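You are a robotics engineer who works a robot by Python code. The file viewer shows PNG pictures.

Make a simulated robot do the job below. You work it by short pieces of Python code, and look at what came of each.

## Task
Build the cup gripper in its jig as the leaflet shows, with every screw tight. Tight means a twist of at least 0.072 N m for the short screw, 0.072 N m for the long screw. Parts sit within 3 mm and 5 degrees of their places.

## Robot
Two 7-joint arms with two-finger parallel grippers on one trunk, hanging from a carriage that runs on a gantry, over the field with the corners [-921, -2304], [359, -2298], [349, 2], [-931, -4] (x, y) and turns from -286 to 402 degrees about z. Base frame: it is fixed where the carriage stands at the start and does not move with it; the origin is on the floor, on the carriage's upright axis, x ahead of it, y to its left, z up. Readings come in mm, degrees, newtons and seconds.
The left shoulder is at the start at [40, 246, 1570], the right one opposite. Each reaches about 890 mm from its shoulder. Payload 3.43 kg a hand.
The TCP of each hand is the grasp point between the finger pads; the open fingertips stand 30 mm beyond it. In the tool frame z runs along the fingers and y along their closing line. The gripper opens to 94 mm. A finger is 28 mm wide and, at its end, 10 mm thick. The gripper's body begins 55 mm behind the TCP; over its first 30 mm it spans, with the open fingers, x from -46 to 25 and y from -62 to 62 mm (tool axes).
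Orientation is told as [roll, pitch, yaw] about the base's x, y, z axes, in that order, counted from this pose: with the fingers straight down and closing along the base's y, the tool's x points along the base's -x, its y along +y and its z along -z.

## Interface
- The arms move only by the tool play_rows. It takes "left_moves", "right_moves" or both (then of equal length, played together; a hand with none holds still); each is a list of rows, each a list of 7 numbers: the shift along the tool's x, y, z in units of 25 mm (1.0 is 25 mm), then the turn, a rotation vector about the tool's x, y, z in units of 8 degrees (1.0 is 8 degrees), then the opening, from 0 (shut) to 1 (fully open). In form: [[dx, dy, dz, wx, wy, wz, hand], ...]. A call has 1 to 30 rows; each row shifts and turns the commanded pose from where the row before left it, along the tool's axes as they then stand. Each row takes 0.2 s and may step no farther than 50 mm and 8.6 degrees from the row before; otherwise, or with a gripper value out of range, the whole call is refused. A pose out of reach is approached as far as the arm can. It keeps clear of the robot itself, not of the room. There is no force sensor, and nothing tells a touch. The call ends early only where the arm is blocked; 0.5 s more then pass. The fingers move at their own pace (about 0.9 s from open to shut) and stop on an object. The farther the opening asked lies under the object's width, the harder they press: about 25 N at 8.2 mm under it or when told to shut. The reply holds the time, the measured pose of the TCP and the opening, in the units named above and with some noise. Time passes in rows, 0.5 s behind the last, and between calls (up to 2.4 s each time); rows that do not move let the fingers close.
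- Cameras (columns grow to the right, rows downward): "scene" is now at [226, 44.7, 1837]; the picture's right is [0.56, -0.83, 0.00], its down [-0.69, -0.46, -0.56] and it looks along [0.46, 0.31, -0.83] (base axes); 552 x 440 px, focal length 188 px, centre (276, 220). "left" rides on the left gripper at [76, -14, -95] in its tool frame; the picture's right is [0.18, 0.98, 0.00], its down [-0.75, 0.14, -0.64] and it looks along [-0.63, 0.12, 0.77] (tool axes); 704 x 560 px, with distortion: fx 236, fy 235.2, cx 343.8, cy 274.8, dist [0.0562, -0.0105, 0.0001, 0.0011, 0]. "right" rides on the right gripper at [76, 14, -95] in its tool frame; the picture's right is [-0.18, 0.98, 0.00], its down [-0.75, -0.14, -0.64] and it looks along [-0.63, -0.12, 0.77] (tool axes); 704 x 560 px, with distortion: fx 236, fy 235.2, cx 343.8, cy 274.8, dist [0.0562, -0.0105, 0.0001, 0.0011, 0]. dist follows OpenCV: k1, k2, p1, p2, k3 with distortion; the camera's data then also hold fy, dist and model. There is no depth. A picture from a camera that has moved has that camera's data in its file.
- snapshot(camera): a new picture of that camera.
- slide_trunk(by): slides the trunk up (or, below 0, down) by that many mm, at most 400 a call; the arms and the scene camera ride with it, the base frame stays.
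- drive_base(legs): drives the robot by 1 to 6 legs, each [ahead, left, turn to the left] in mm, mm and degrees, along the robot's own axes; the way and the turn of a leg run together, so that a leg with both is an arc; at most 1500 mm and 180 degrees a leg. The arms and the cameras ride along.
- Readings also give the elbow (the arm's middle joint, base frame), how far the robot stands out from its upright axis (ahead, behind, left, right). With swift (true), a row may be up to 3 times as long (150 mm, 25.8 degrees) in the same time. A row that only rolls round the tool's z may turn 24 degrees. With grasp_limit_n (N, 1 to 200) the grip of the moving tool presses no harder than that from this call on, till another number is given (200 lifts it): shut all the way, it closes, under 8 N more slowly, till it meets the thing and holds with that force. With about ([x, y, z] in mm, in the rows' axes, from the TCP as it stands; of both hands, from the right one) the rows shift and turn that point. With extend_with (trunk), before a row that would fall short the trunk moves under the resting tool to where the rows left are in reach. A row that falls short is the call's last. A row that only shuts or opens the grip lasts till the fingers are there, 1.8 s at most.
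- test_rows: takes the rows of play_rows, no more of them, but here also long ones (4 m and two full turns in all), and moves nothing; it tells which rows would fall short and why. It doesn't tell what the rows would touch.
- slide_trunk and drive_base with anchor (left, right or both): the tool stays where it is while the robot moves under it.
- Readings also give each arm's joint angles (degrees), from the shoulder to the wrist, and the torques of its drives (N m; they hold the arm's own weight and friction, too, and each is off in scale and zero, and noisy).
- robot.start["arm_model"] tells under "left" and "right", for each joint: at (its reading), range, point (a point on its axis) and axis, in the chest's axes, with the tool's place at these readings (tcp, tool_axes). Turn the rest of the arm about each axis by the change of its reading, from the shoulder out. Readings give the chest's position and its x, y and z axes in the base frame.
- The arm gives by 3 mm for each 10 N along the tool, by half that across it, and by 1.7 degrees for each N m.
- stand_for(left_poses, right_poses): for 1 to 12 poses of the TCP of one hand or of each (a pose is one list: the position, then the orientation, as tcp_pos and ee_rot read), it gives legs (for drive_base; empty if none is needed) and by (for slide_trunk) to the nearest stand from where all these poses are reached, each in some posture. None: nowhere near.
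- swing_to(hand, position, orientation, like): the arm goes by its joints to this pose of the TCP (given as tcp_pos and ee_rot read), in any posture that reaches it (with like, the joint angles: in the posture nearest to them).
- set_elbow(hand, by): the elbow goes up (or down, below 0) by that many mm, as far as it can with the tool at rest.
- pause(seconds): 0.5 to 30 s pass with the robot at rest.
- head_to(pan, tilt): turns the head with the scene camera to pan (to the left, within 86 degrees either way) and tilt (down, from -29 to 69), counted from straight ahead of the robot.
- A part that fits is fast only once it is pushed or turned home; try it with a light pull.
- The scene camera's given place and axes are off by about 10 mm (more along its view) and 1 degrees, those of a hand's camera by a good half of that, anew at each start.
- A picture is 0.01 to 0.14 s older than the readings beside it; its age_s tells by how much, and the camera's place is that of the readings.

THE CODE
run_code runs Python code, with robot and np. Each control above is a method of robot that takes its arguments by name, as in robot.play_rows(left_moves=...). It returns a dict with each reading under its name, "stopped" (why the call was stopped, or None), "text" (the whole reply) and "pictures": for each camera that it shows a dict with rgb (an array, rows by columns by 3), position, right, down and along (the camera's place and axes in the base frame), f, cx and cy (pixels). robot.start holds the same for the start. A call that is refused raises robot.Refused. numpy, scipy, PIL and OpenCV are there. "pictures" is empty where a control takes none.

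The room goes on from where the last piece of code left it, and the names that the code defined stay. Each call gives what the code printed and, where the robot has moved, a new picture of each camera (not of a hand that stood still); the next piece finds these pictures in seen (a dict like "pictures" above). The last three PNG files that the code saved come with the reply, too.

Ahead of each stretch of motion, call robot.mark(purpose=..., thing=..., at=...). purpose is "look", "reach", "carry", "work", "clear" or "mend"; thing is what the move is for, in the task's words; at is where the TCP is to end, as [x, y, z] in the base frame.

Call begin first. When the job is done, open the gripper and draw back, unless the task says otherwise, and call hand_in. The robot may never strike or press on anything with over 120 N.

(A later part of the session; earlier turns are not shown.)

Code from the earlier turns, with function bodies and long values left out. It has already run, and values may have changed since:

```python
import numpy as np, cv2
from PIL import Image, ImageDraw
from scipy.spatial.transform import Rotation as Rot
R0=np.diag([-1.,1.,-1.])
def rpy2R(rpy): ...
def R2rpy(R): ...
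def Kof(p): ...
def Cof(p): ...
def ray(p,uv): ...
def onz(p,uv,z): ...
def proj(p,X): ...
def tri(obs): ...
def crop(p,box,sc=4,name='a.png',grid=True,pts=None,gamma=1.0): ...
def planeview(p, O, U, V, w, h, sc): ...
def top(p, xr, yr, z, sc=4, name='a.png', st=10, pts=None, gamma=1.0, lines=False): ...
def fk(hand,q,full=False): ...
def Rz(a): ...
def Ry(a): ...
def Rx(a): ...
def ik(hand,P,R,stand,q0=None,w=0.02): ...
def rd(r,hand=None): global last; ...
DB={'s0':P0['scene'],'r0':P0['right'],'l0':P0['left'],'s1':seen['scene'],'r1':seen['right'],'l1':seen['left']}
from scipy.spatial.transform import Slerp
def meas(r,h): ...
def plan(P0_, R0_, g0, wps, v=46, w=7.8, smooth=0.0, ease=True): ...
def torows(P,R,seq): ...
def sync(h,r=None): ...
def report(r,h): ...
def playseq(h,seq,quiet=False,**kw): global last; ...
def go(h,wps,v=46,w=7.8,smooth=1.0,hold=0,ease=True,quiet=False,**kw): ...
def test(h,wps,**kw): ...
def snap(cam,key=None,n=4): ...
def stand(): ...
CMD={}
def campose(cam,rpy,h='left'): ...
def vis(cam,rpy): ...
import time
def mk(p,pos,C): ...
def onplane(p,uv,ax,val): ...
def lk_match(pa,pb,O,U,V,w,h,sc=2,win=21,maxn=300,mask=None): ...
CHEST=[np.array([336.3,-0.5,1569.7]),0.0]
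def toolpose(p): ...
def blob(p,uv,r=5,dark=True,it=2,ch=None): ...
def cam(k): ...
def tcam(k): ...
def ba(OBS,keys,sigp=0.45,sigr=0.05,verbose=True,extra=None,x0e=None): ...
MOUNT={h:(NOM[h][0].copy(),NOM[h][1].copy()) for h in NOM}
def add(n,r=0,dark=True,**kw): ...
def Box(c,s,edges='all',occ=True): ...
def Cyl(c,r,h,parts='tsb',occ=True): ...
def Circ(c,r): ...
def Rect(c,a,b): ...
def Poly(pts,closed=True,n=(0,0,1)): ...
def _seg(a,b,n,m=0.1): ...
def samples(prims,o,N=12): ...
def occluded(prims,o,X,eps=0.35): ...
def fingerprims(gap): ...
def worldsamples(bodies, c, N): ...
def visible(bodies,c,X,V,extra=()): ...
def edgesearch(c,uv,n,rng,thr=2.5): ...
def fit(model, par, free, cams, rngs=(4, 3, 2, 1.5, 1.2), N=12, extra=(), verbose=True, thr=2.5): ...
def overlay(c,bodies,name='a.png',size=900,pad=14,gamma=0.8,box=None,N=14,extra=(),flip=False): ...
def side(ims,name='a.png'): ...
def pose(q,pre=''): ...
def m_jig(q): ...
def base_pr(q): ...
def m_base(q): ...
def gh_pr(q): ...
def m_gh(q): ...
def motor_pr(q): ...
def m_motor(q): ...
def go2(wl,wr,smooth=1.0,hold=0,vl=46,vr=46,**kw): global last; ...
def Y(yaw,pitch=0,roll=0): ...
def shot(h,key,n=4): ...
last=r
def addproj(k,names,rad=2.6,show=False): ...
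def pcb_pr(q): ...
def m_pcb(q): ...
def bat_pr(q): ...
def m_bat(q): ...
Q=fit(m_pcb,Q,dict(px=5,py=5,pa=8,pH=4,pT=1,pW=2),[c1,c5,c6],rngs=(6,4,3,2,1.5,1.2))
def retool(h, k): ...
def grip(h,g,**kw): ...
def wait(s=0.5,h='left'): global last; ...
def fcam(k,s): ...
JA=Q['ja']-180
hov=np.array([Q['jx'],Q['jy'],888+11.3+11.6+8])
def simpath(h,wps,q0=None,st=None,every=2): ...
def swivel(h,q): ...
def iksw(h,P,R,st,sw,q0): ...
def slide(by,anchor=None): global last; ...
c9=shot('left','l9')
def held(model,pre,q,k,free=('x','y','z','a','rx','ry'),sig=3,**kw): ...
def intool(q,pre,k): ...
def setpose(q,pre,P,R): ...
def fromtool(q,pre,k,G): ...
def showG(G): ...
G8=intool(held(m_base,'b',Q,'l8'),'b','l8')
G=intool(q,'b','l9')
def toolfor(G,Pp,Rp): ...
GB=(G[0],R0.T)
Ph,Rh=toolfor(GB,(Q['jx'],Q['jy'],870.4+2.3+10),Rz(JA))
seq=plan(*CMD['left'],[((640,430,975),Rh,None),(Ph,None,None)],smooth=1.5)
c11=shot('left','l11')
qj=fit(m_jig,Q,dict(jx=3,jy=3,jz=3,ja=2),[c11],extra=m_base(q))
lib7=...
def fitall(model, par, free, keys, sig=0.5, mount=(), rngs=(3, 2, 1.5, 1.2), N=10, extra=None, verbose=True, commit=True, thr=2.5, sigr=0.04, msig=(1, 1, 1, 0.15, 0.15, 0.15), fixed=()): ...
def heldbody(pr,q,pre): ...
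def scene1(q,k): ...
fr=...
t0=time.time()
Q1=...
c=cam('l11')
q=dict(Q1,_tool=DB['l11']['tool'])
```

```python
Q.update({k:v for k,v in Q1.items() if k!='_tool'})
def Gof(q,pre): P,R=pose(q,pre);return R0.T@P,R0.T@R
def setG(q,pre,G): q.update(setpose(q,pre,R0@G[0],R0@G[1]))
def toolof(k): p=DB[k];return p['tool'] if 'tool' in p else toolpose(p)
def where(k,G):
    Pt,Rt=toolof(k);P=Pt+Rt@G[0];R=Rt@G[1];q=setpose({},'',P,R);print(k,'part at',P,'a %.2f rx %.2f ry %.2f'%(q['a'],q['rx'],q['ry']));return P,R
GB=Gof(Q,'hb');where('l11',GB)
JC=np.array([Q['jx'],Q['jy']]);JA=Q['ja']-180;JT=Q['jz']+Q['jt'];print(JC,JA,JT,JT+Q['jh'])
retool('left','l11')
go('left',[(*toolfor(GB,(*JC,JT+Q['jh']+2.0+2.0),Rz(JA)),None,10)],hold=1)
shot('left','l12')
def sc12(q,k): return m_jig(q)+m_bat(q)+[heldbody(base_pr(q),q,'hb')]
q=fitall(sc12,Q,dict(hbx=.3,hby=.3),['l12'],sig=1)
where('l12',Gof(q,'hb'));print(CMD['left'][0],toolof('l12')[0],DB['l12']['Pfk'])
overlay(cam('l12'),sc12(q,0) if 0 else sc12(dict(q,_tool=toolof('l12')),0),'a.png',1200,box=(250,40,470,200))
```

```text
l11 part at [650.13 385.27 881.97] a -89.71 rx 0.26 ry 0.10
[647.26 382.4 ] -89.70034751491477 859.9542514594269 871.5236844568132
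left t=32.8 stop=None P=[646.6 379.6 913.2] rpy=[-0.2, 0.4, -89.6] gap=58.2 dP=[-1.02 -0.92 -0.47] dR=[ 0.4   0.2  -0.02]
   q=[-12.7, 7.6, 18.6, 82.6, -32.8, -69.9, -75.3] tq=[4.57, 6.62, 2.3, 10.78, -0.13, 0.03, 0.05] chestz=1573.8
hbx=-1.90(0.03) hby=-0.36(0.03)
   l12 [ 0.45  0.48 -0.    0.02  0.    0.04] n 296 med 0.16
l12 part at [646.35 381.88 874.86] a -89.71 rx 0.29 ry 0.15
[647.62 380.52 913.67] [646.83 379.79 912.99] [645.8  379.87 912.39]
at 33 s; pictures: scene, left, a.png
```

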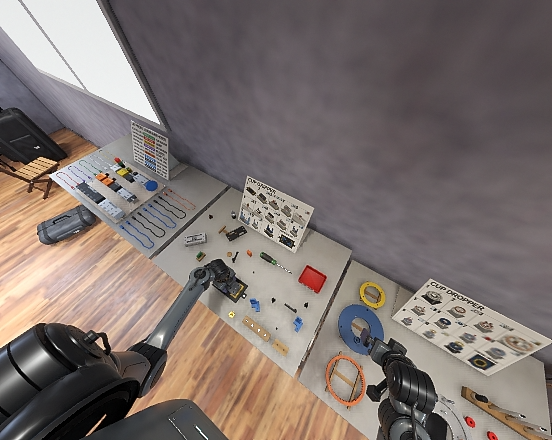

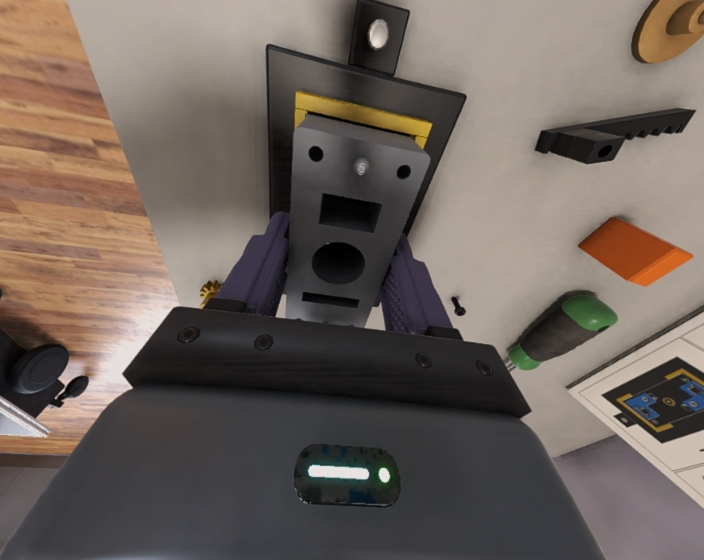

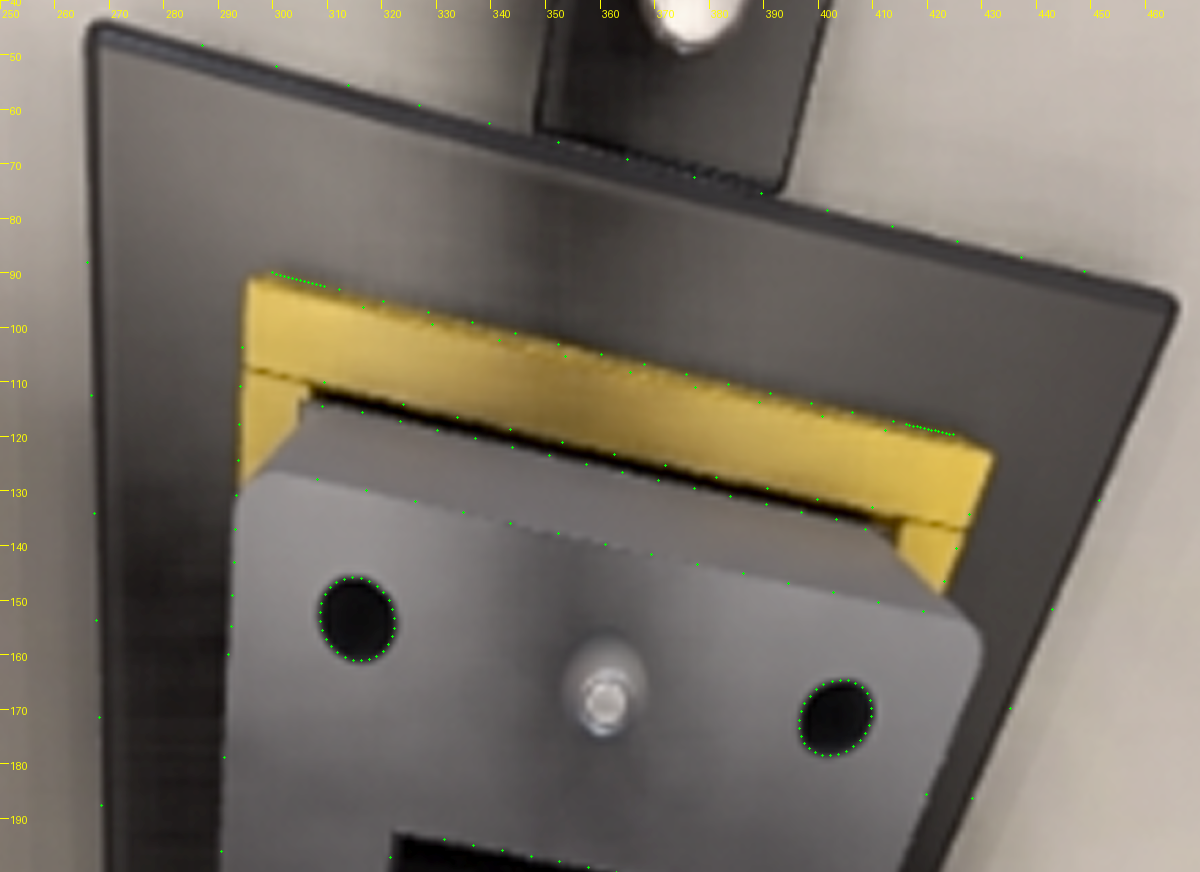

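```python
def loc(key,scene,free={},h='left',G=None,sig=1,n=4,**kw):
    shot(h,key,n); q=fitall(scene,Q,free,[key],sig=sig,**kw); q['_tool']=toolof(key)
    print('tool',toolof(key)[0],'cmd-tool',CMD[h][0]-toolof(key)[0],'rot',np.degrees(Rot.from_matrix(CMD[h][1]@toolof(key)[1].T).as_rotvec()))
    if G: where(key,Gof(q,G))
    return q
q=loc('l13',sc12,dict(hbx=.3,hby=.3),G='hb')
wait(1.0)
q=loc('l14',sc12,dict(hbx=.3,hby=.3),G='hb')
```

```text
hbx=-1.90(0.03) hby=-0.36(0.03)
   l13 [0.45 0.48 0.   0.02 0.   0.04] n 295 med 0.16
tool [646.83 379.79 913.  ] cmd-tool [0.79 0.72 0.67] rot [-0.29 -0.16  0.01]
l13 part at [646.35 381.88 874.87] a -89.71 rx 0.29 ry 0.16
left t=33.8 stop=None P=[646.6 379.5 913.3] rpy=[-0.2, 0.4, -89.6] gap=58.2 dP=[-1.02 -1.02 -0.37] dR=[ 0.4   0.2  -0.02]
   q=[-12.7, 7.6, 18.7, 82.6, -32.9, -69.9, -75.3] tq=[5.04, 7.16, 2.13, 10.54, -0.02, -0.02, 0.02] chestz=1573.8
hbx=-1.90(0.03) hby=-0.36(0.03)
   l14 [ 0.43  0.38 -0.01  0.02  0.    0.04] n 294 med 0.15
tool [646.76 379.76 913.04] cmd-tool [0.86 0.76 0.63] rot [-0.26 -0.16  0.01]
l14 part at [646.28 381.83 874.91] a -89.71 rx 0.26 ry 0.16
at 34 s; pictures: scene
```

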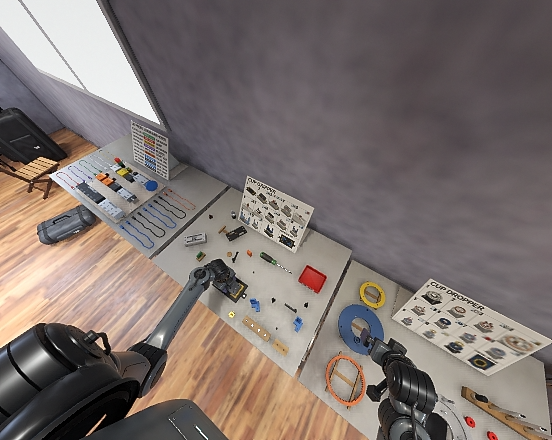

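```python
def rel(h,d,n=1,g=None,R=None,hold=0,**kw):
    P,Rc,gc=CMD[h];d=np.array(d,float)
    Rs=[Rc]*n if R is None else list(Slerp([0,1],Rot.from_matrix([Rc,R]))(np.arange(1,n+1)/n).as_matrix())
    seq=[(P+d*(i+1)/n,Rs[i],gc if g is None else g) for i in range(n)];seq+=[seq[-1]]*hold
    return playseq(h,seq,**kw)
rel('left',(0.9,0.55,-1.0),2)
q=loc('l15',sc12,dict(hbx=.3,hby=.3),G='hb')
overlay(cam('l15'),sc12(q,0),'a.png',1200,box=(270,70,450,180))
```

```text
left t=34.2 stop=None P=[646.  379.9 912.9] rpy=[-0.2, 0.4, -89.6] gap=58.2 dP=[-2.52 -1.17  0.23] dR=[ 0.4   0.2  -0.02]
   q=[-12.6, 7.6, 18.7, 82.5, -32.9, -69.9, -75.3] tq=[5.29, 7.82, 2.22, 10.03, -0.11, -0.15, 0.01] chestz=1573.8
hbx=-1.89(0.03) hby=-0.35(0.03)
   l15 [ 1.31 -0.19  0.4   0.01 -0.02  0.03] n 303 med 0.16
tool [647.52 379.98 913.32] cmd-tool [ 1.    1.08 -0.65] rot [-0.33 -0.18  0.01]
l15 part at [647.04 382.09 875.19] a -89.71 rx 0.33 ry 0.18
at 34 s; pictures: scene, a.png
```

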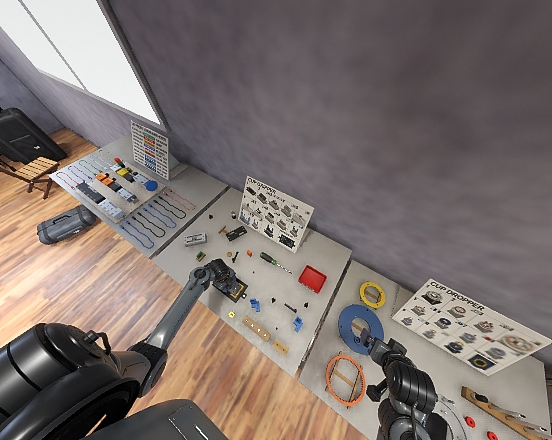

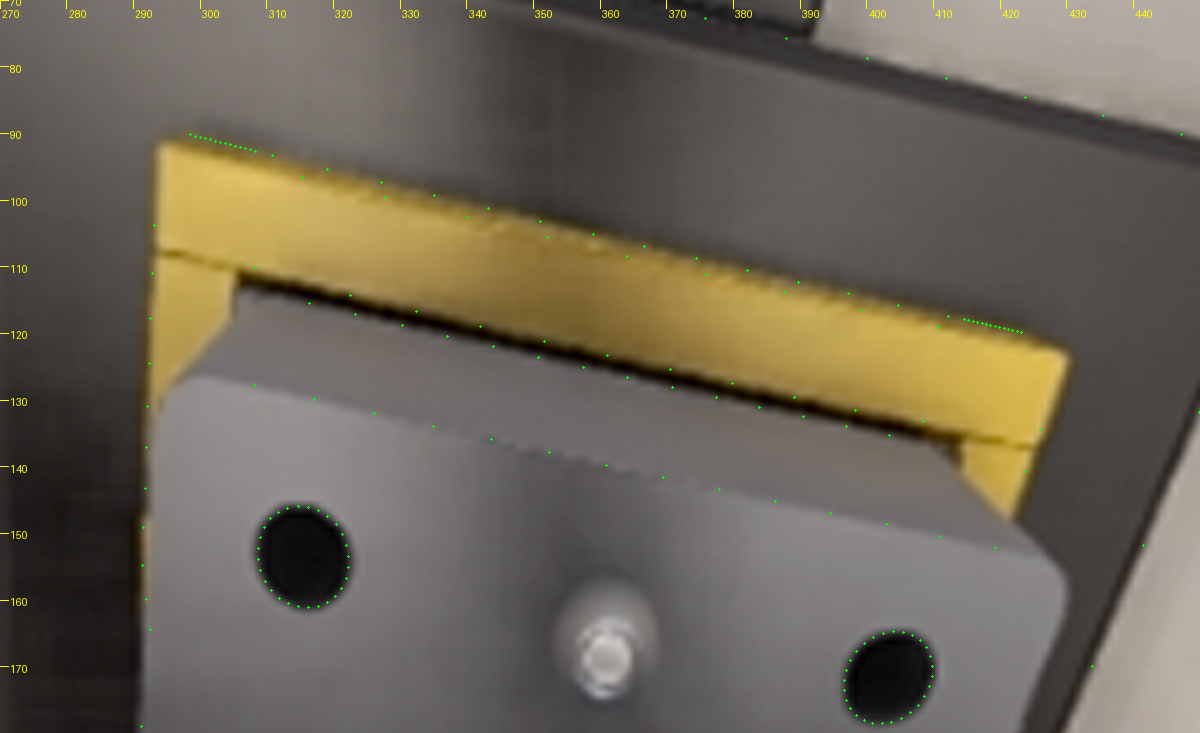

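```python
wait(0.5)
q=loc('l16',sc12,dict(hbx=.3,hby=.3),G='hb')
overlay(cam('l16'),sc12(q,0),'a.png',1200,box=(270,70,450,180))
```

```text
left t=34.7 stop=None P=[645.9 380.  912.9] rpy=[-0.2, 0.4, -89.6] gap=58.2 dP=[-2.62 -1.07  0.23] dR=[ 0.4   0.2  -0.02]
   q=[-12.6, 7.6, 18.7, 82.5, -32.9, -69.9, -75.3] tq=[4.82, 7.44, 2.0, 10.57, -0.01, 0.02, 0.04] chestz=1573.8
hbx=-1.89(0.03) hby=-0.35(0.03)
   l16 [ 1.29 -0.1   0.41  0.02 -0.01  0.03] n 299 med 0.15
tool [647.44 380.14 913.32] cmd-tool [ 1.09  0.93 -0.65] rot [-0.34 -0.2   0.01]
l16 part at [646.94 382.25 875.19] a -89.71 rx 0.34 ry 0.20
at 35 s; pictures: scene, a.png
```

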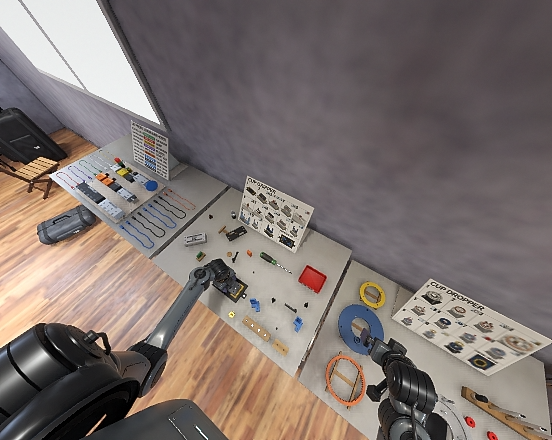

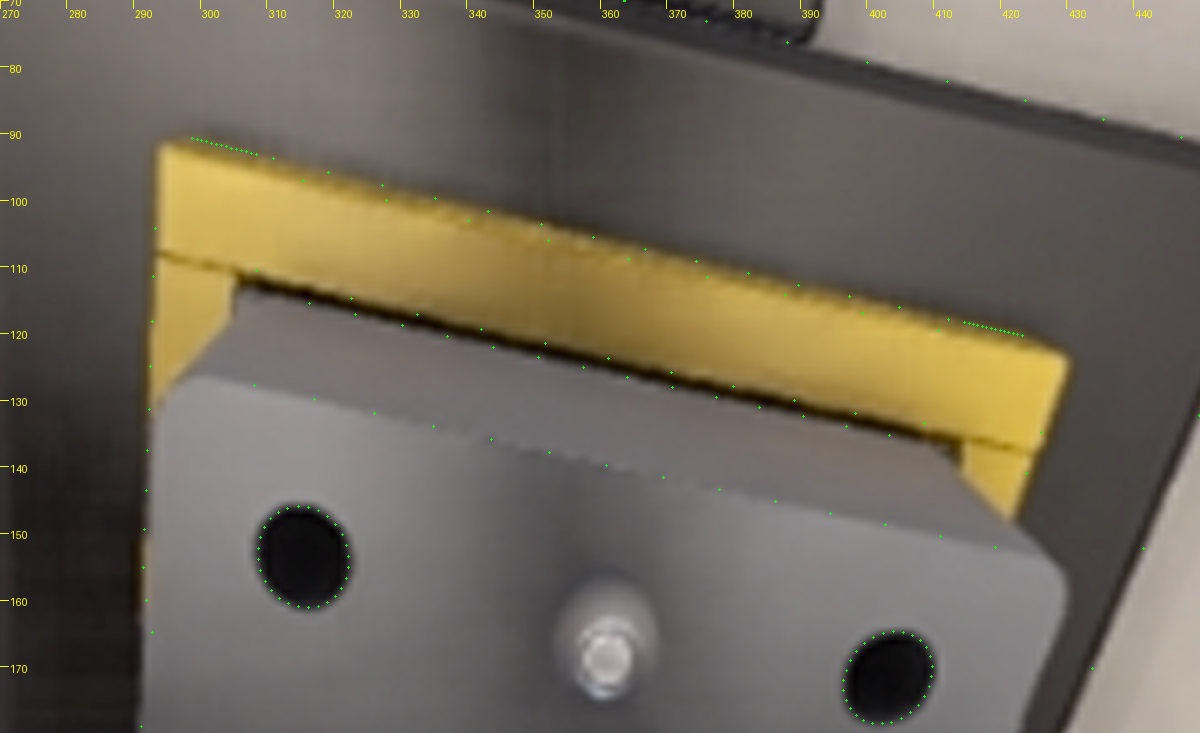

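```python
rel('left',(0.25,0.1,-6.0),3,hold=2)
q=loc('l17',sc12,dict(hbx=.5,hby=.5,hbz=.5,hbry=.5,hbrx=.5),G='hb')
overlay(cam('l17'),sc12(q,0),'a.png',1200,box=(270,70,450,180))
```

```text
left t=35.8 stop=None P=[646.6 380.3 905.9] rpy=[-0.2, 0.4, -89.6] gap=58.2 dP=[-2.17 -0.87 -0.77] dR=[ 0.4   0.2  -0.02]
   q=[-12.3, 8.2, 17.6, 80.9, -31.9, -68.6, -75.4] tq=[4.72, 7.77, 2.09, 10.73, -0.04, 0.01, 0.04] chestz=1573.8
hbx=-2.24(0.09) hby=-0.46(0.12) hbz=-37.82(0.10) hbry=0.31(0.09) hbrx=-0.10(0.22)
   l17 [ 1.19  0.02  0.37  0.02 -0.01  0.02] n 309 med 0.15
tool [647.57 379.78 906.13] cmd-tool [1.2  1.39 0.54] rot [-0.31 -0.17  0.  ]
l17 part at [646.98 382.21 868.32] a -89.70 rx 0.62 ry 0.28
at 36 s; pictures: scene, left, a.png
```

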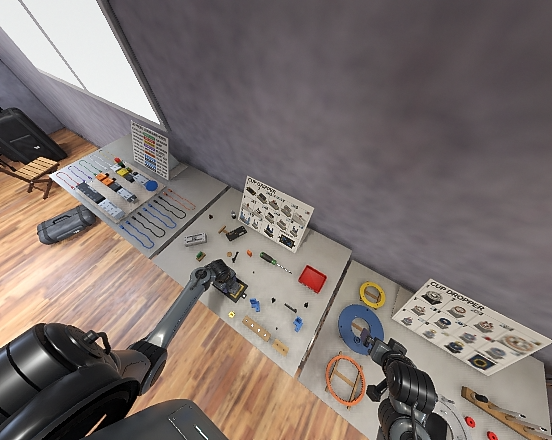

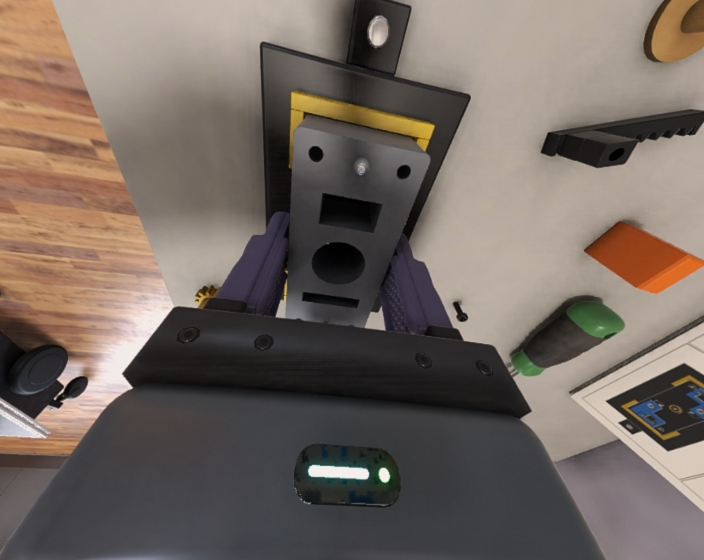

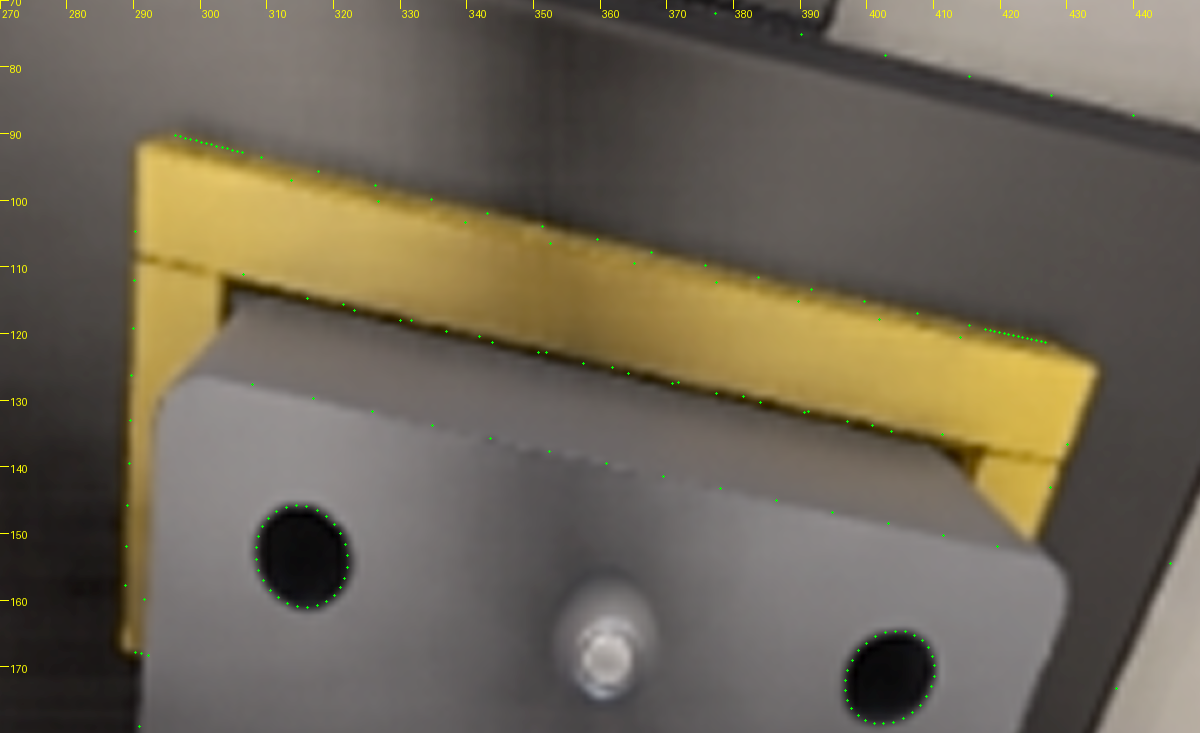

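```python
rel('left',(0.1,0.05,-7.0),3,hold=2)
q=loc('l18',sc12,dict(hbx=.5,hby=.5,hbz=.5,hbry=.5,hbrx=.5),G='hb')
Pb,Rb=where('l18',Gof(q,'hb'))
if Pb[2]<863:
    robot.mark(purpose='clear',thing='base (dark housing)',at=(CMD['left'][0]+[0,0,60]).tolist())
    grip('left',70)
    go('left',[(CMD['left'][0]+[0,0,60],None,None,30)],hold=1)
    Q.update(Bx=Pb[0],By=Pb[1],Bz=861.9,Ba=JA)
    def m_B(q): return [(base_pr(q),*pose(q,'B'))]
    def sc19(q,k): return m_jig(q)+m_bat(q)+m_B(q)
    q=loc('l19',sc19,dict(Bx=1,By=1,Bz=1,Ba=1))
    overlay(cam('l19'),sc19(q,0),'a.png',1200)
c6=cam('l6');P,R=pose(Q,'b');cb=mk(c6,R.T@(c6['position']-P),R.T@Cof(c6))
print('floor motor',onplane(cb,(338,225.5),0,14.3),'floor battery',onplane(cb,(345,180.5),0,-30.1+7.5))
c4=cam('l4b');print('leaflet corner',tri([(c4,(586.5,99)),(cam('l2'),(387.7,224.3))]))
```

```text
left t=36.9 stop=None P=[646.  379.7 900.4] rpy=[-0.1, 0.3, -89.6] gap=58.2 dP=[-2.87 -1.52  0.73] dR=[ 0.3   0.1  -0.02]
   q=[-12.1, 8.7, 16.9, 79.6, -31.2, -67.5, -75.5] tq=[4.56, 7.75, 1.73, 10.31, 0.07, -0.15, 0.07] chestz=1573.8
hbx=-1.78(0.07) hby=-0.35(0.13) hbz=-38.16(0.09) hbry=-0.12(0.08) hbrx=0.00(0.23)
   l18 [0.94 0.01 0.01 0.01 0.02 0.03] n 307 med 0.14
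tool [647.15 379.8  899.99] cmd-tool [ 1.72  1.41 -0.32] rot [-0.24  0.    0.  ]
l18 part at [646.79 381.74 861.84] a -89.70 rx 0.13 ry -0.01
l18 part at [646.79 381.74 861.84] a -89.70 rx 0.13 ry -0.01
left t=37.7 stop=None P=[646.2 379.7 900.4] rpy=[-0.1, 0.3, -89.6] gap=69.9 dP=[-2.67 -1.52  0.73] dR=[ 0.3   0.1  -0.02]
   q=[-12.1, 8.7, 16.9, 79.6, -31.2, -67.5, -75.5] tq=[3.99, 7.65, 1.69, 9.53, 0.1, -0.13, 0.07] chestz=1573.8
left t=38.7 stop=None P=[648.1 381.4 958.5] rpy=[0.0, 0.2, -89.7] gap=69.9 dP=[-0.77  0.18 -1.17] dR=[ 0.2   0.   -0.12]
   q=[-12.9, 2.7, 25.9, 91.6, -41.1, -78.1, -74.1] tq=[4.59, 6.12, 1.48, 9.41, -0.05, -0.14, 0.03] chestz=1573.8
Bx=646.82(0.08) By=381.83(0.07) Bz=861.79(0.19) Ba=-89.73(0.06)
   l19 [ 0.59  0.03  0.01  0.   -0.02 -0.02] n 374 med 0.14
tool [647.9  380.54 958.56] cmd-tool [0.97 0.68 1.11] rot [-0.26  0.02  0.04]
floor motor [14.3   1.29  3.28] floor battery [-22.6    0.12   2.13]
leaflet corner (array([984.83, 614.42, 853.25]), [array([-0. ,  0.1]), array([-0., -0.])])
at 39 s; pictures: scene, left, a.png
```

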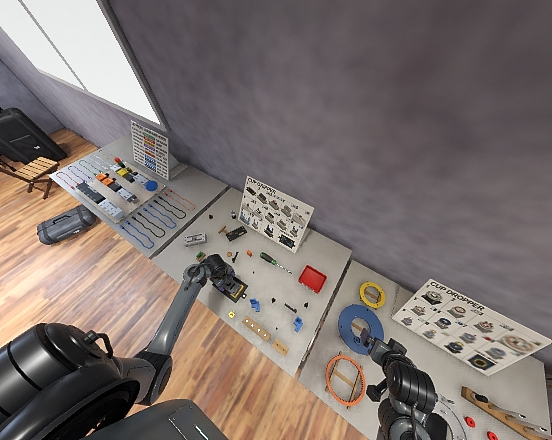

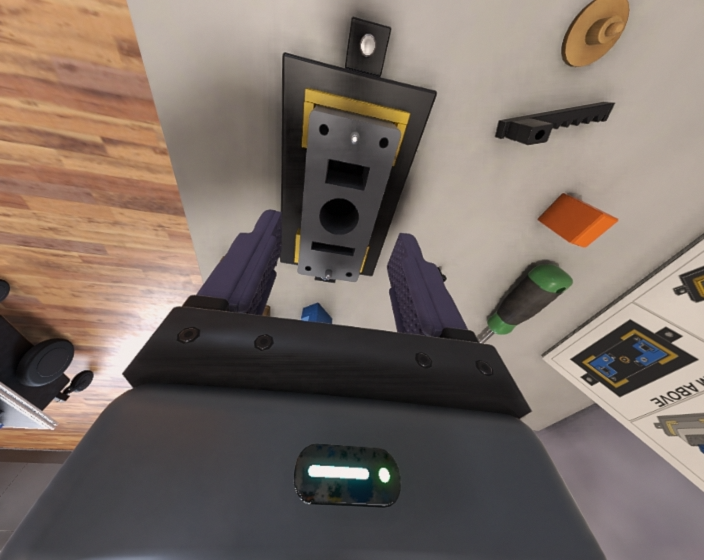

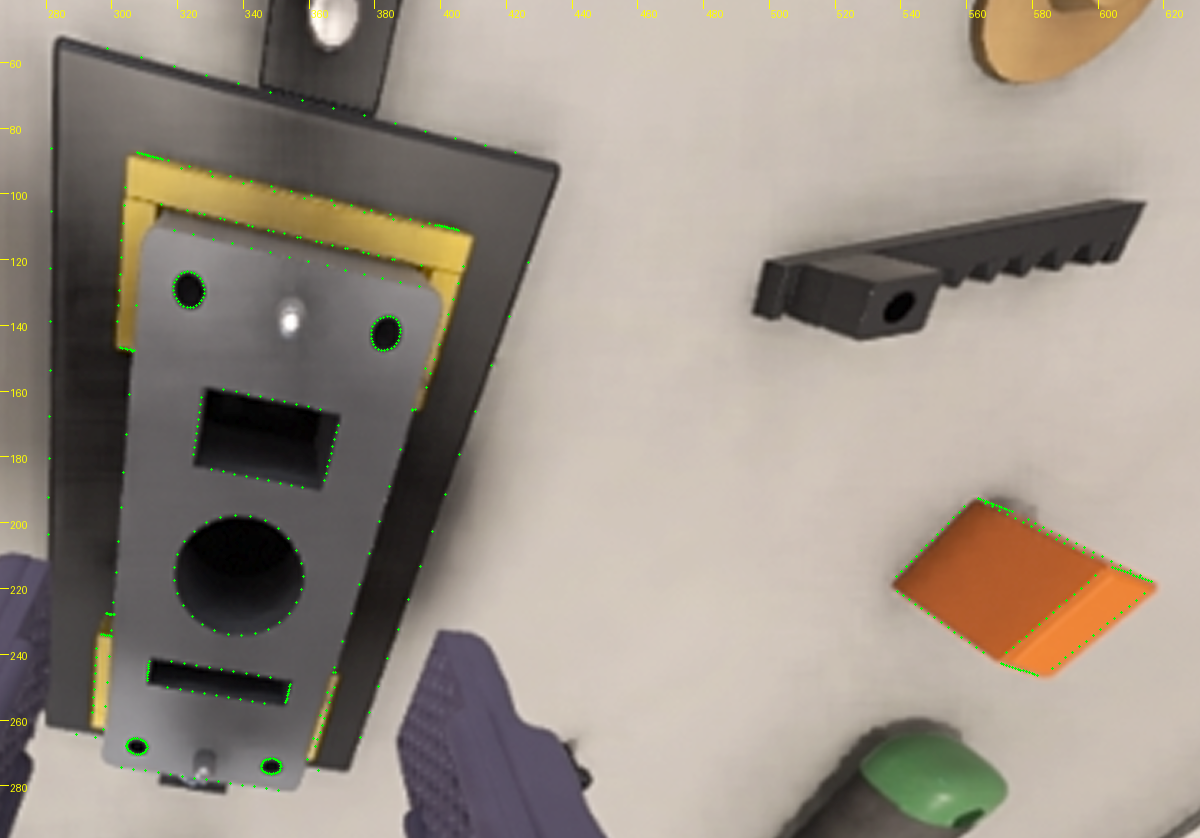

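```python
Q.update({k:q[k] for k in('Bx','By','Bz','Ba')})
MP=np.array([Q['mx'],Q['my'],893.7])
RM=Y(12,-30)
Tg=MP+[0,0,-10]-RM@np.array([3,0,30.]);print(Tg)
for cz in (1240,1260,1280): print(cz,ik('left',Tg,RM,(336.4,-.4,cz,0),[60,20,50,30,0,-50,-40]))
wl=[((690,420,1000),Y(-60,-5),None),((830,560,1010),RM,42)]
test('left',wl);test('right',[((766,-235,1344),Y(0,-60),None)])
for cz in (1574,1480,1400,1320,1250):
    print(cz,iksw('left',(830,560,1010),RM,(336.4,-.4,cz,0),0,[10,10,50,90,0,-60,-40]))
```

```text
[977.53 646.2  911.18]
1240 (array([ 47.51,  19.45,  39.86,  52.16,   6.53, -74.13, -39.4 ]), np.float64(0.0076336445445063066))
1260 (array([ 47.19,  19.35,  40.97,  49.68,   6.39, -71.31, -40.15]), np.float64(0.00731032397982474))
1280 (array([ 47.04,  19.44,  42.03,  46.76,   6.14, -68.31, -40.8 ]), np.float64(0.006888894919358353))
15 rows: every row is in reach
6 rows: right hand would fall short: row 5, 6 (row 5: joint 4 at its end (1 is at the shoulder); short by 18.0 mm and 4.0 degrees; the last pose is in reach with the trunk moved by 50.0 mm; with extend_with the robot looks for a place from which the rows are in reach)
1574 (array([ 11.13,  10.35,  42.35,  66.77, -25.57, -52.88,  -6.93]), np.float64(4.037786988562548e-13))
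1480 (array([ 10.98,  11.07,  44.68,  81.81, -42.68, -65.79,  10.02]), np.float64(2.912714104350241e-13))
1400 (array([ 15.86,  17.18,  46.08,  86.55, -74.  , -71.96,  40.57]), np.float64(3.6779597783104913e-13))
1320 (array([ 23.17,  13.01,  27.72,  96.39,  66.08, -99.95, -81.82]), np.float64(2.9705064937917213e-13))
1250 (array([  23.97,   14.98,   30.16,  104.23,   37.47, -107.43,  -54.89]), np.float64(2.353089958415662e-13))
at 39 s; pictures: scene
```

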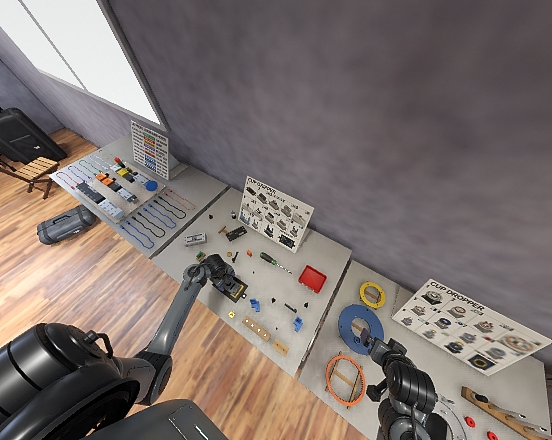

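```python
for t in (25,30,35):
    R=Y(12,-t);T=MP+[0,0,-10]-R@np.array([3,0,30.])
    for cz in (1320,1360,1400):
        q,e=iksw('left',T,R,(336.4,-.4,cz,0),0,[50,20,40,40,0,-60,-40]);print('motor',t,cz,q.round(),round(e,1))
for cz in (1360,1400,1440):
    q,e=iksw('left',(733,725,890),Y(137.3),(336.4,-.4,cz,0),0,[50,20,40,40,0,-60,40]);print('gh',cz,q.round(),round(e,1))
    q,e=iksw('left',(900,560,882),Y(-26),(336.4,-.4,cz,0),0,[50,20,40,40,0,-60,-40]);print('cover',cz,q.round(),round(e,1))
for cz in (1574,1480,1400,1360):
    print(cz,iksw('left',(900,600,1005),RM,(336.4,-.4,cz,0),0,[10,10,50,90,0,-60,-40]))
test('left',[((690,420,1000),Y(-60,-5),None),((900,600,1005),RM,42)])
test('right',[((780,-235,1240),Y(0,-50),None)])
```

```text
motor 25 1320 [ 50.  32.  24.  26. -21. -58.  -6.] 0.0
motor 25 1360 [ 56.  30.  32.  12.  -2. -50. -30.] 3.2
motor 25 1400 [ 53.  28.  35.  12.  -1. -45. -33.] 17.3
motor 30 1320 [ 44.  30.  28.  35. -25. -56.  -3.] 0.0
motor 30 1360 [ 48.  31.  25.  21. -20. -47.  -9.] 0.0
motor 30 1400 [ 52.  28.  40.  12.  -1. -41. -36.] 9.0
motor 35 1320 [ 39.  28.  31.  41. -27. -53.  -2.] 0.0
motor 35 1360 [ 41.  29.  29.  31. -23. -46.  -7.] 0.0
motor 35 1400 [ 50.  29.  42.  12.  -7. -38. -34.] 2.1
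gh 1360 [ 26.  30.  47.  51.  -2. -89.  85.] 0.0
cover 1360 [ 38.  21.  24.  42.  -0. -85. -57.] 0.0
gh 1400 [ 27.  32.  46.  41.  -0. -82.  84.] 0.0
cover 1400 [ 42.  22.  22.  29.  -0. -76. -57.] 0.0
gh 1440 [ 32.  35.  43.  24.  -0. -71.  84.] 0.0
cover 1440 [ 48.  24.  20.  12.  -0. -63. -57.] 8.0
1574 (array([ 27.15,  21.32,  35.29,  37.8 , -19.17, -43.27, -11.76]), np.float64(2.594093248653024e-13))
1480 (array([ 22.66,  19.11,  38.07,  60.83, -30.1 , -60.12,   0.19]), np.float64(1.490195876231446e-13))
1400 (array([ 24.55,  21.86,  39.15,  69.54, -48.37, -69.23,  18.08]), np.float64(4.411734861429587e-13))
1360 (array([ 27.43,  24.81,  38.93,  70.74, -61.82, -71.94,  31.18]), np.float64(4.0606224456633787e-13))
15 rows: every row is in reach
5 rows: every row is in reach
at 39 s; pictures: scene
```

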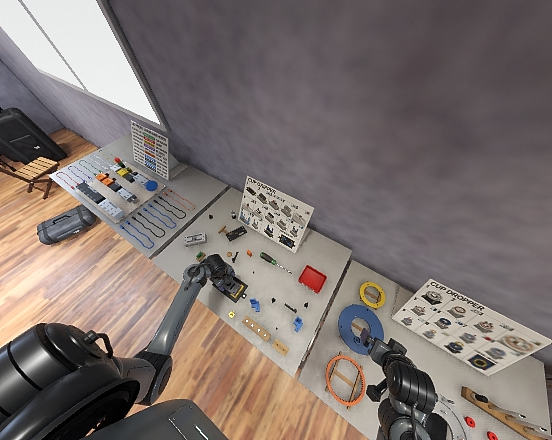

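```python
retool('left','l19')
robot.mark(purpose='reach',thing='motor',at=Tg.tolist())
go2([((690,420,1000),Y(-60,-5),None),((900,600,1005),RM,42)],[((780,-235,1240),Y(0,-50),None)],smooth=1.5)
slide(-244,'left')
shot('left','l20')
sync('left');retool('left','l20')
def sc20(q,k): return m_motor(q)
q=fit(m_motor,Q,dict(mx=3,my=3),[cam('l20')])
overlay(cam('l20'),m_motor(q),'a.png',700)
test('left',[(Tg-RM@[0,0,45],RM,None),(Tg,None,None)])
```

```text
left t=42.4 stop=None P=[ 900.6  598.9 1004. ] rpy=[-0.1, -29.9, 11.7] gap=46.3 dP=[ 0.6 -1.1 -1. ] dR=[-0.11  0.08 -0.35]
   q=[33.1, 13.6, 54.4, 39.2, -2.6, -47.7, -43.0] tq=[15.18, 12.38, -1.63, 9.05, -0.73, 0.67, 0.07] chestz=1573.4
right t=42.4 stop=None P=[ 779.  -234.7 1237.8] rpy=[0.0, -49.7, -0.2] gap=94.1 dP=[-1.   0.3 -2.2] dR=[ 0.   0.3 -0.2]
   q=[-16.6, 23.7, -13.7, 133.4, 8.5, -64.9, 19.4] tq=[5.8, 4.56, 2.67, 6.89, 0.34, 0.55, -0.11] chestz=1573.4
left t=46.5 stop=None P=[ 900.   599.7 1004.9] rpy=[-0.1, -30.1, 11.8] gap=42.5 dP=[ 0.  -0.3 -0.1] dR=[-0.06 -0.12 -0.25]
   q=[33.2, 9.0, 44.3, 82.1, 3.9, -87.0, -38.4] tq=[15.15, 10.98, -2.16, 9.87, -0.57, 0.71, 0.01] chestz=1330.0
right t=46.5 stop=None P=[ 780.5 -235.5  996.8] rpy=[0.0, -49.7, -0.2] gap=94.1 dP=[ 0.5 -0.5  0.8] dR=[ 0.   0.3 -0.2]
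   q=[-16.7, 23.3, -13.5, 133.5, 8.5, -64.9, 19.0] tq=[5.44, 5.25, 2.58, 6.72, 0.4, 0.62, -0.13] chestz=1330.0
[-483.0, 298.0] [336.5, 0.3, 1330.0] []
mx=988.93(0.22) my=649.32(0.13) | n=[81] med=0.21
4 rows: every row is in reach
at 47 s; pictures: scene, right, left, a.png
```

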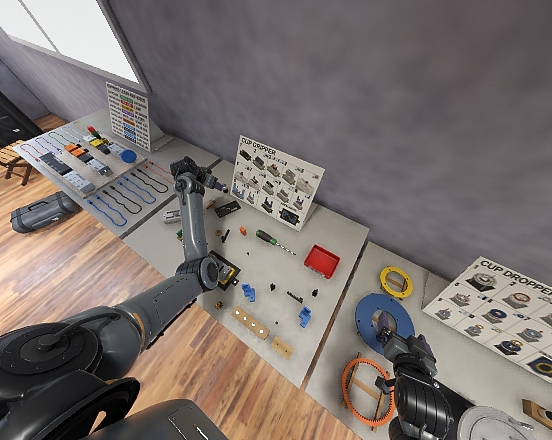

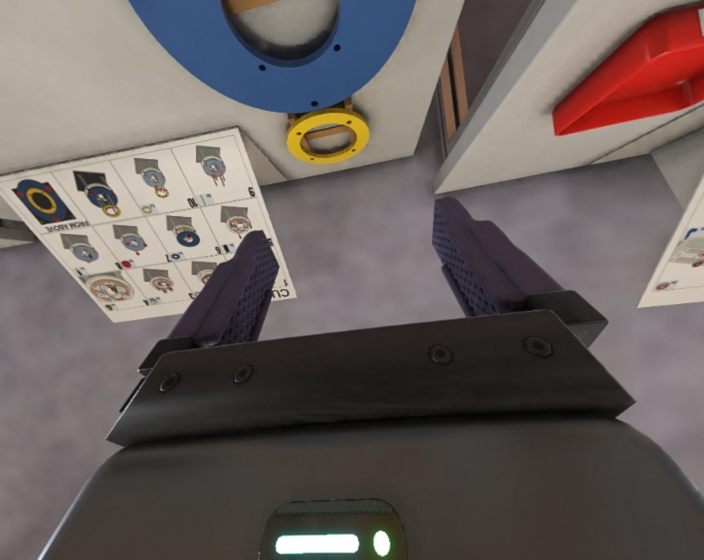

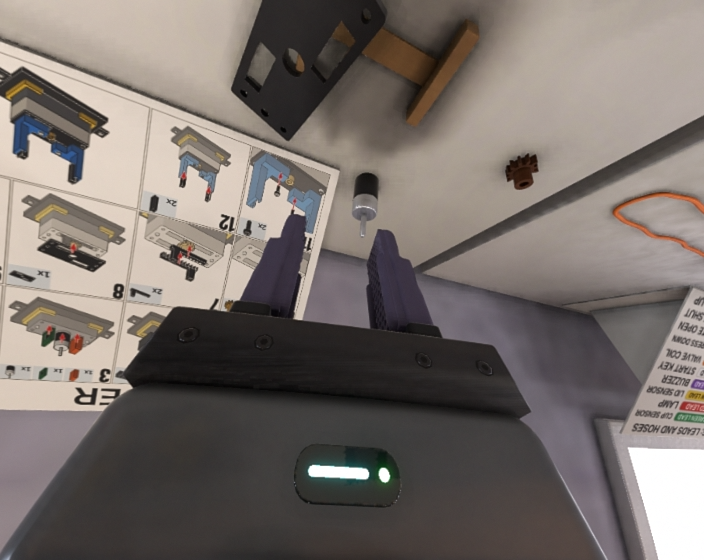

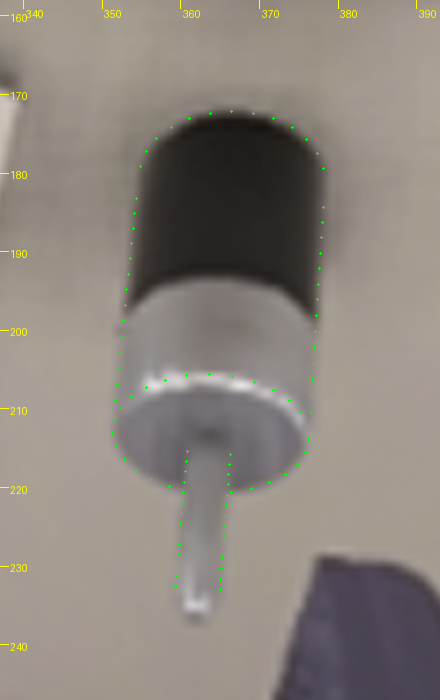

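```python
go('left',[(Tg-RM@[0,0,60],RM,None),(Tg-RM@[0,0,30],None,None,25)],hold=2)
c=shot('left','l21')
def scm(q,k): return m_motor(q)
q=fitall(scm,Q,dict(mx=3,my=3,mz=1,mH=2,mR=.5,sR=.3),['l2','l4b','l20','l21'],fixed=['l2','l4b'])
side([overlay(cam('l21'),m_motor(q),None,800),crop(DB['l21'],(325,225,375,275),16,None,gamma=0.8)])
```

```text
left t=48.0 stop=None P=[963.7 643.2 935.6] rpy=[-0.2, -30.0, 12.3] gap=42.5 dP=[ 0.84  0.12 -1.56] dR=[-0.17 -0.04  0.2 ]
   q=[43.3, 18.4, 43.9, 48.8, 2.3, -67.2, -38.2] tq=[16.94, 11.92, -1.79, 11.04, -0.64, 0.61, 0.04] chestz=1330.0
mx=989.89(0.12) my=649.14(0.21) mz=849.53(0.26) mH=43.82(0.18) mR=13.75(0.04) sR=3.01(0.04)
   l2 [-0.38  0.16  0.76  0.01  0.01  0.  ] n 67 med 0.26
   l4b [-0.17  0.3  -0.11 -0.   -0.01  0.  ] n 67 med 0.19
   l20 [ 0.29 -0.42  0.29 -0.01 -0.   -0.01] n 68 med 0.19
   l21 [-0.05 -0.49 -0.15 -0.    0.   -0.  ] n 65 med 0.17
at 48 s; pictures: scene, left, a.png
```

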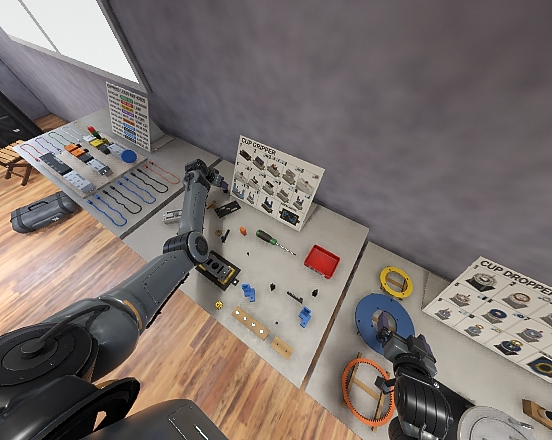

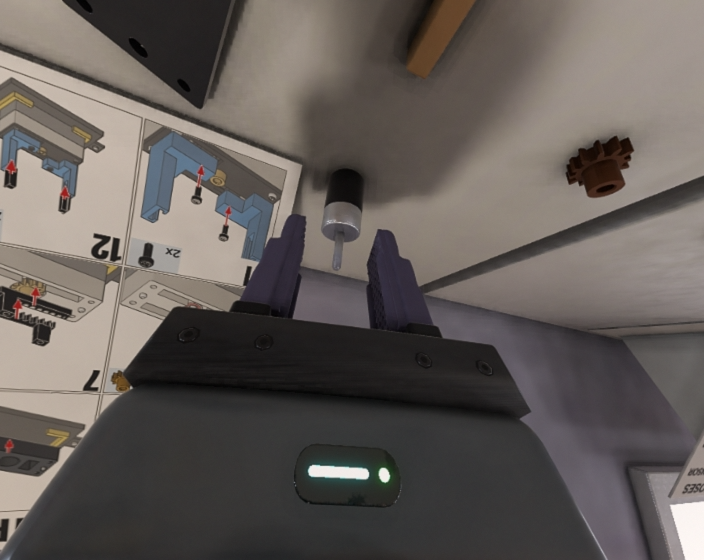

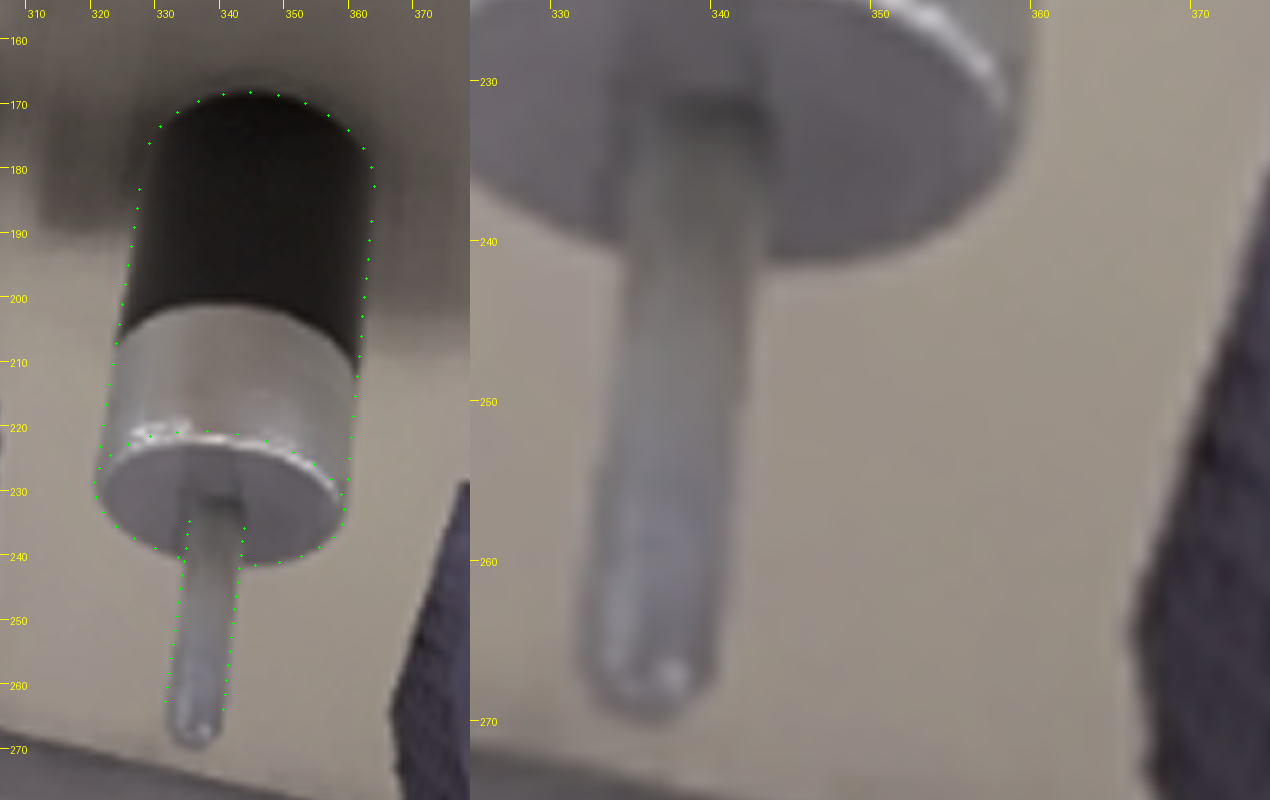

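```python
Q.update({k:q[k] for k in('mx','my','mz','mH','mR','sR')})
retool('left','l21')
MP=np.array([Q['mx'],Q['my'],Q['mz']+Q['mH']])
Tg=MP+[0,0,-10.5]-RM@np.array([3,-0.35,28.5])
go('left',[(Tg,RM,None,15)],hold=2)
q=loc('l22',scm,sig=0.7)
print('motor grip point in tool',toolof('l22')[1].T@(MP+[0,0,-10.5]-toolof('l22')[0]))
grip('left',16);wait(0.5)
c=shot('left','l23');DB['l23']['tool']=toolof('l22')
q=fit(m_motor,dict(Q,mrx=0,mry=0),dict(mx=.5,my=1,mz=.5,mrx=1,mry=1),[cam('l23')])
overlay(cam('l23'),m_motor(q),'a.png',800,pad=25)
```

```text
left t=49.2 stop=None P=[979.4 647.1 909.1] rpy=[-0.2, -30.0, 12.3] gap=42.5 dP=[0.98 0.04 0.07] dR=[-0.17 -0.04  0.2 ]
   q=[47.7, 22.2, 42.6, 34.8, 2.0, -58.9, -37.8] tq=[17.53, 11.58, -1.26, 10.74, -0.69, 0.48, 0.03] chestz=1330.0

   l22 [ 0.9  -0.1   0.73  0.01  0.   -0.  ] n 62 med 0.13
tool [979.7 646.3 909.8] cmd-tool [-1.27  0.75 -0.76] rot [ 0.24 -0.1  -0.12]
motor grip point in tool [ 4.25  0.73 28.62]
left t=50.0 stop=None P=[979.5 647.  909.2] rpy=[0.1, -29.7, 11.8] gap=27.4 dP=[ 1.08 -0.06  0.17] dR=[ 0.02  0.31 -0.15]
   q=[47.7, 22.2, 42.2, 34.8, 1.9, -58.9, -38.0] tq=[17.86, 11.64, -1.43, 10.37, -0.63, 0.52, 0.04] chestz=1330.0
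left t=50.5 stop=None P=[979.5 647.  909.2] rpy=[0.1, -29.7, 11.8] gap=27.4 dP=[ 1.08 -0.06  0.17] dR=[ 0.02  0.31 -0.15]
   q=[47.7, 22.2, 42.2, 34.8, 1.9, -58.9, -38.0] tq=[17.67, 11.62, -1.33, 10.44, -0.68, 0.52, 0.04] chestz=1330.0
mx=989.73(0.33) my=647.48(0.19) mz=849.58(0.25) mrx=-1.02(0.20) mry=1.51(0.39) | n=[68] med=0.22
at 51 s; pictures: scene, left, a.png
```

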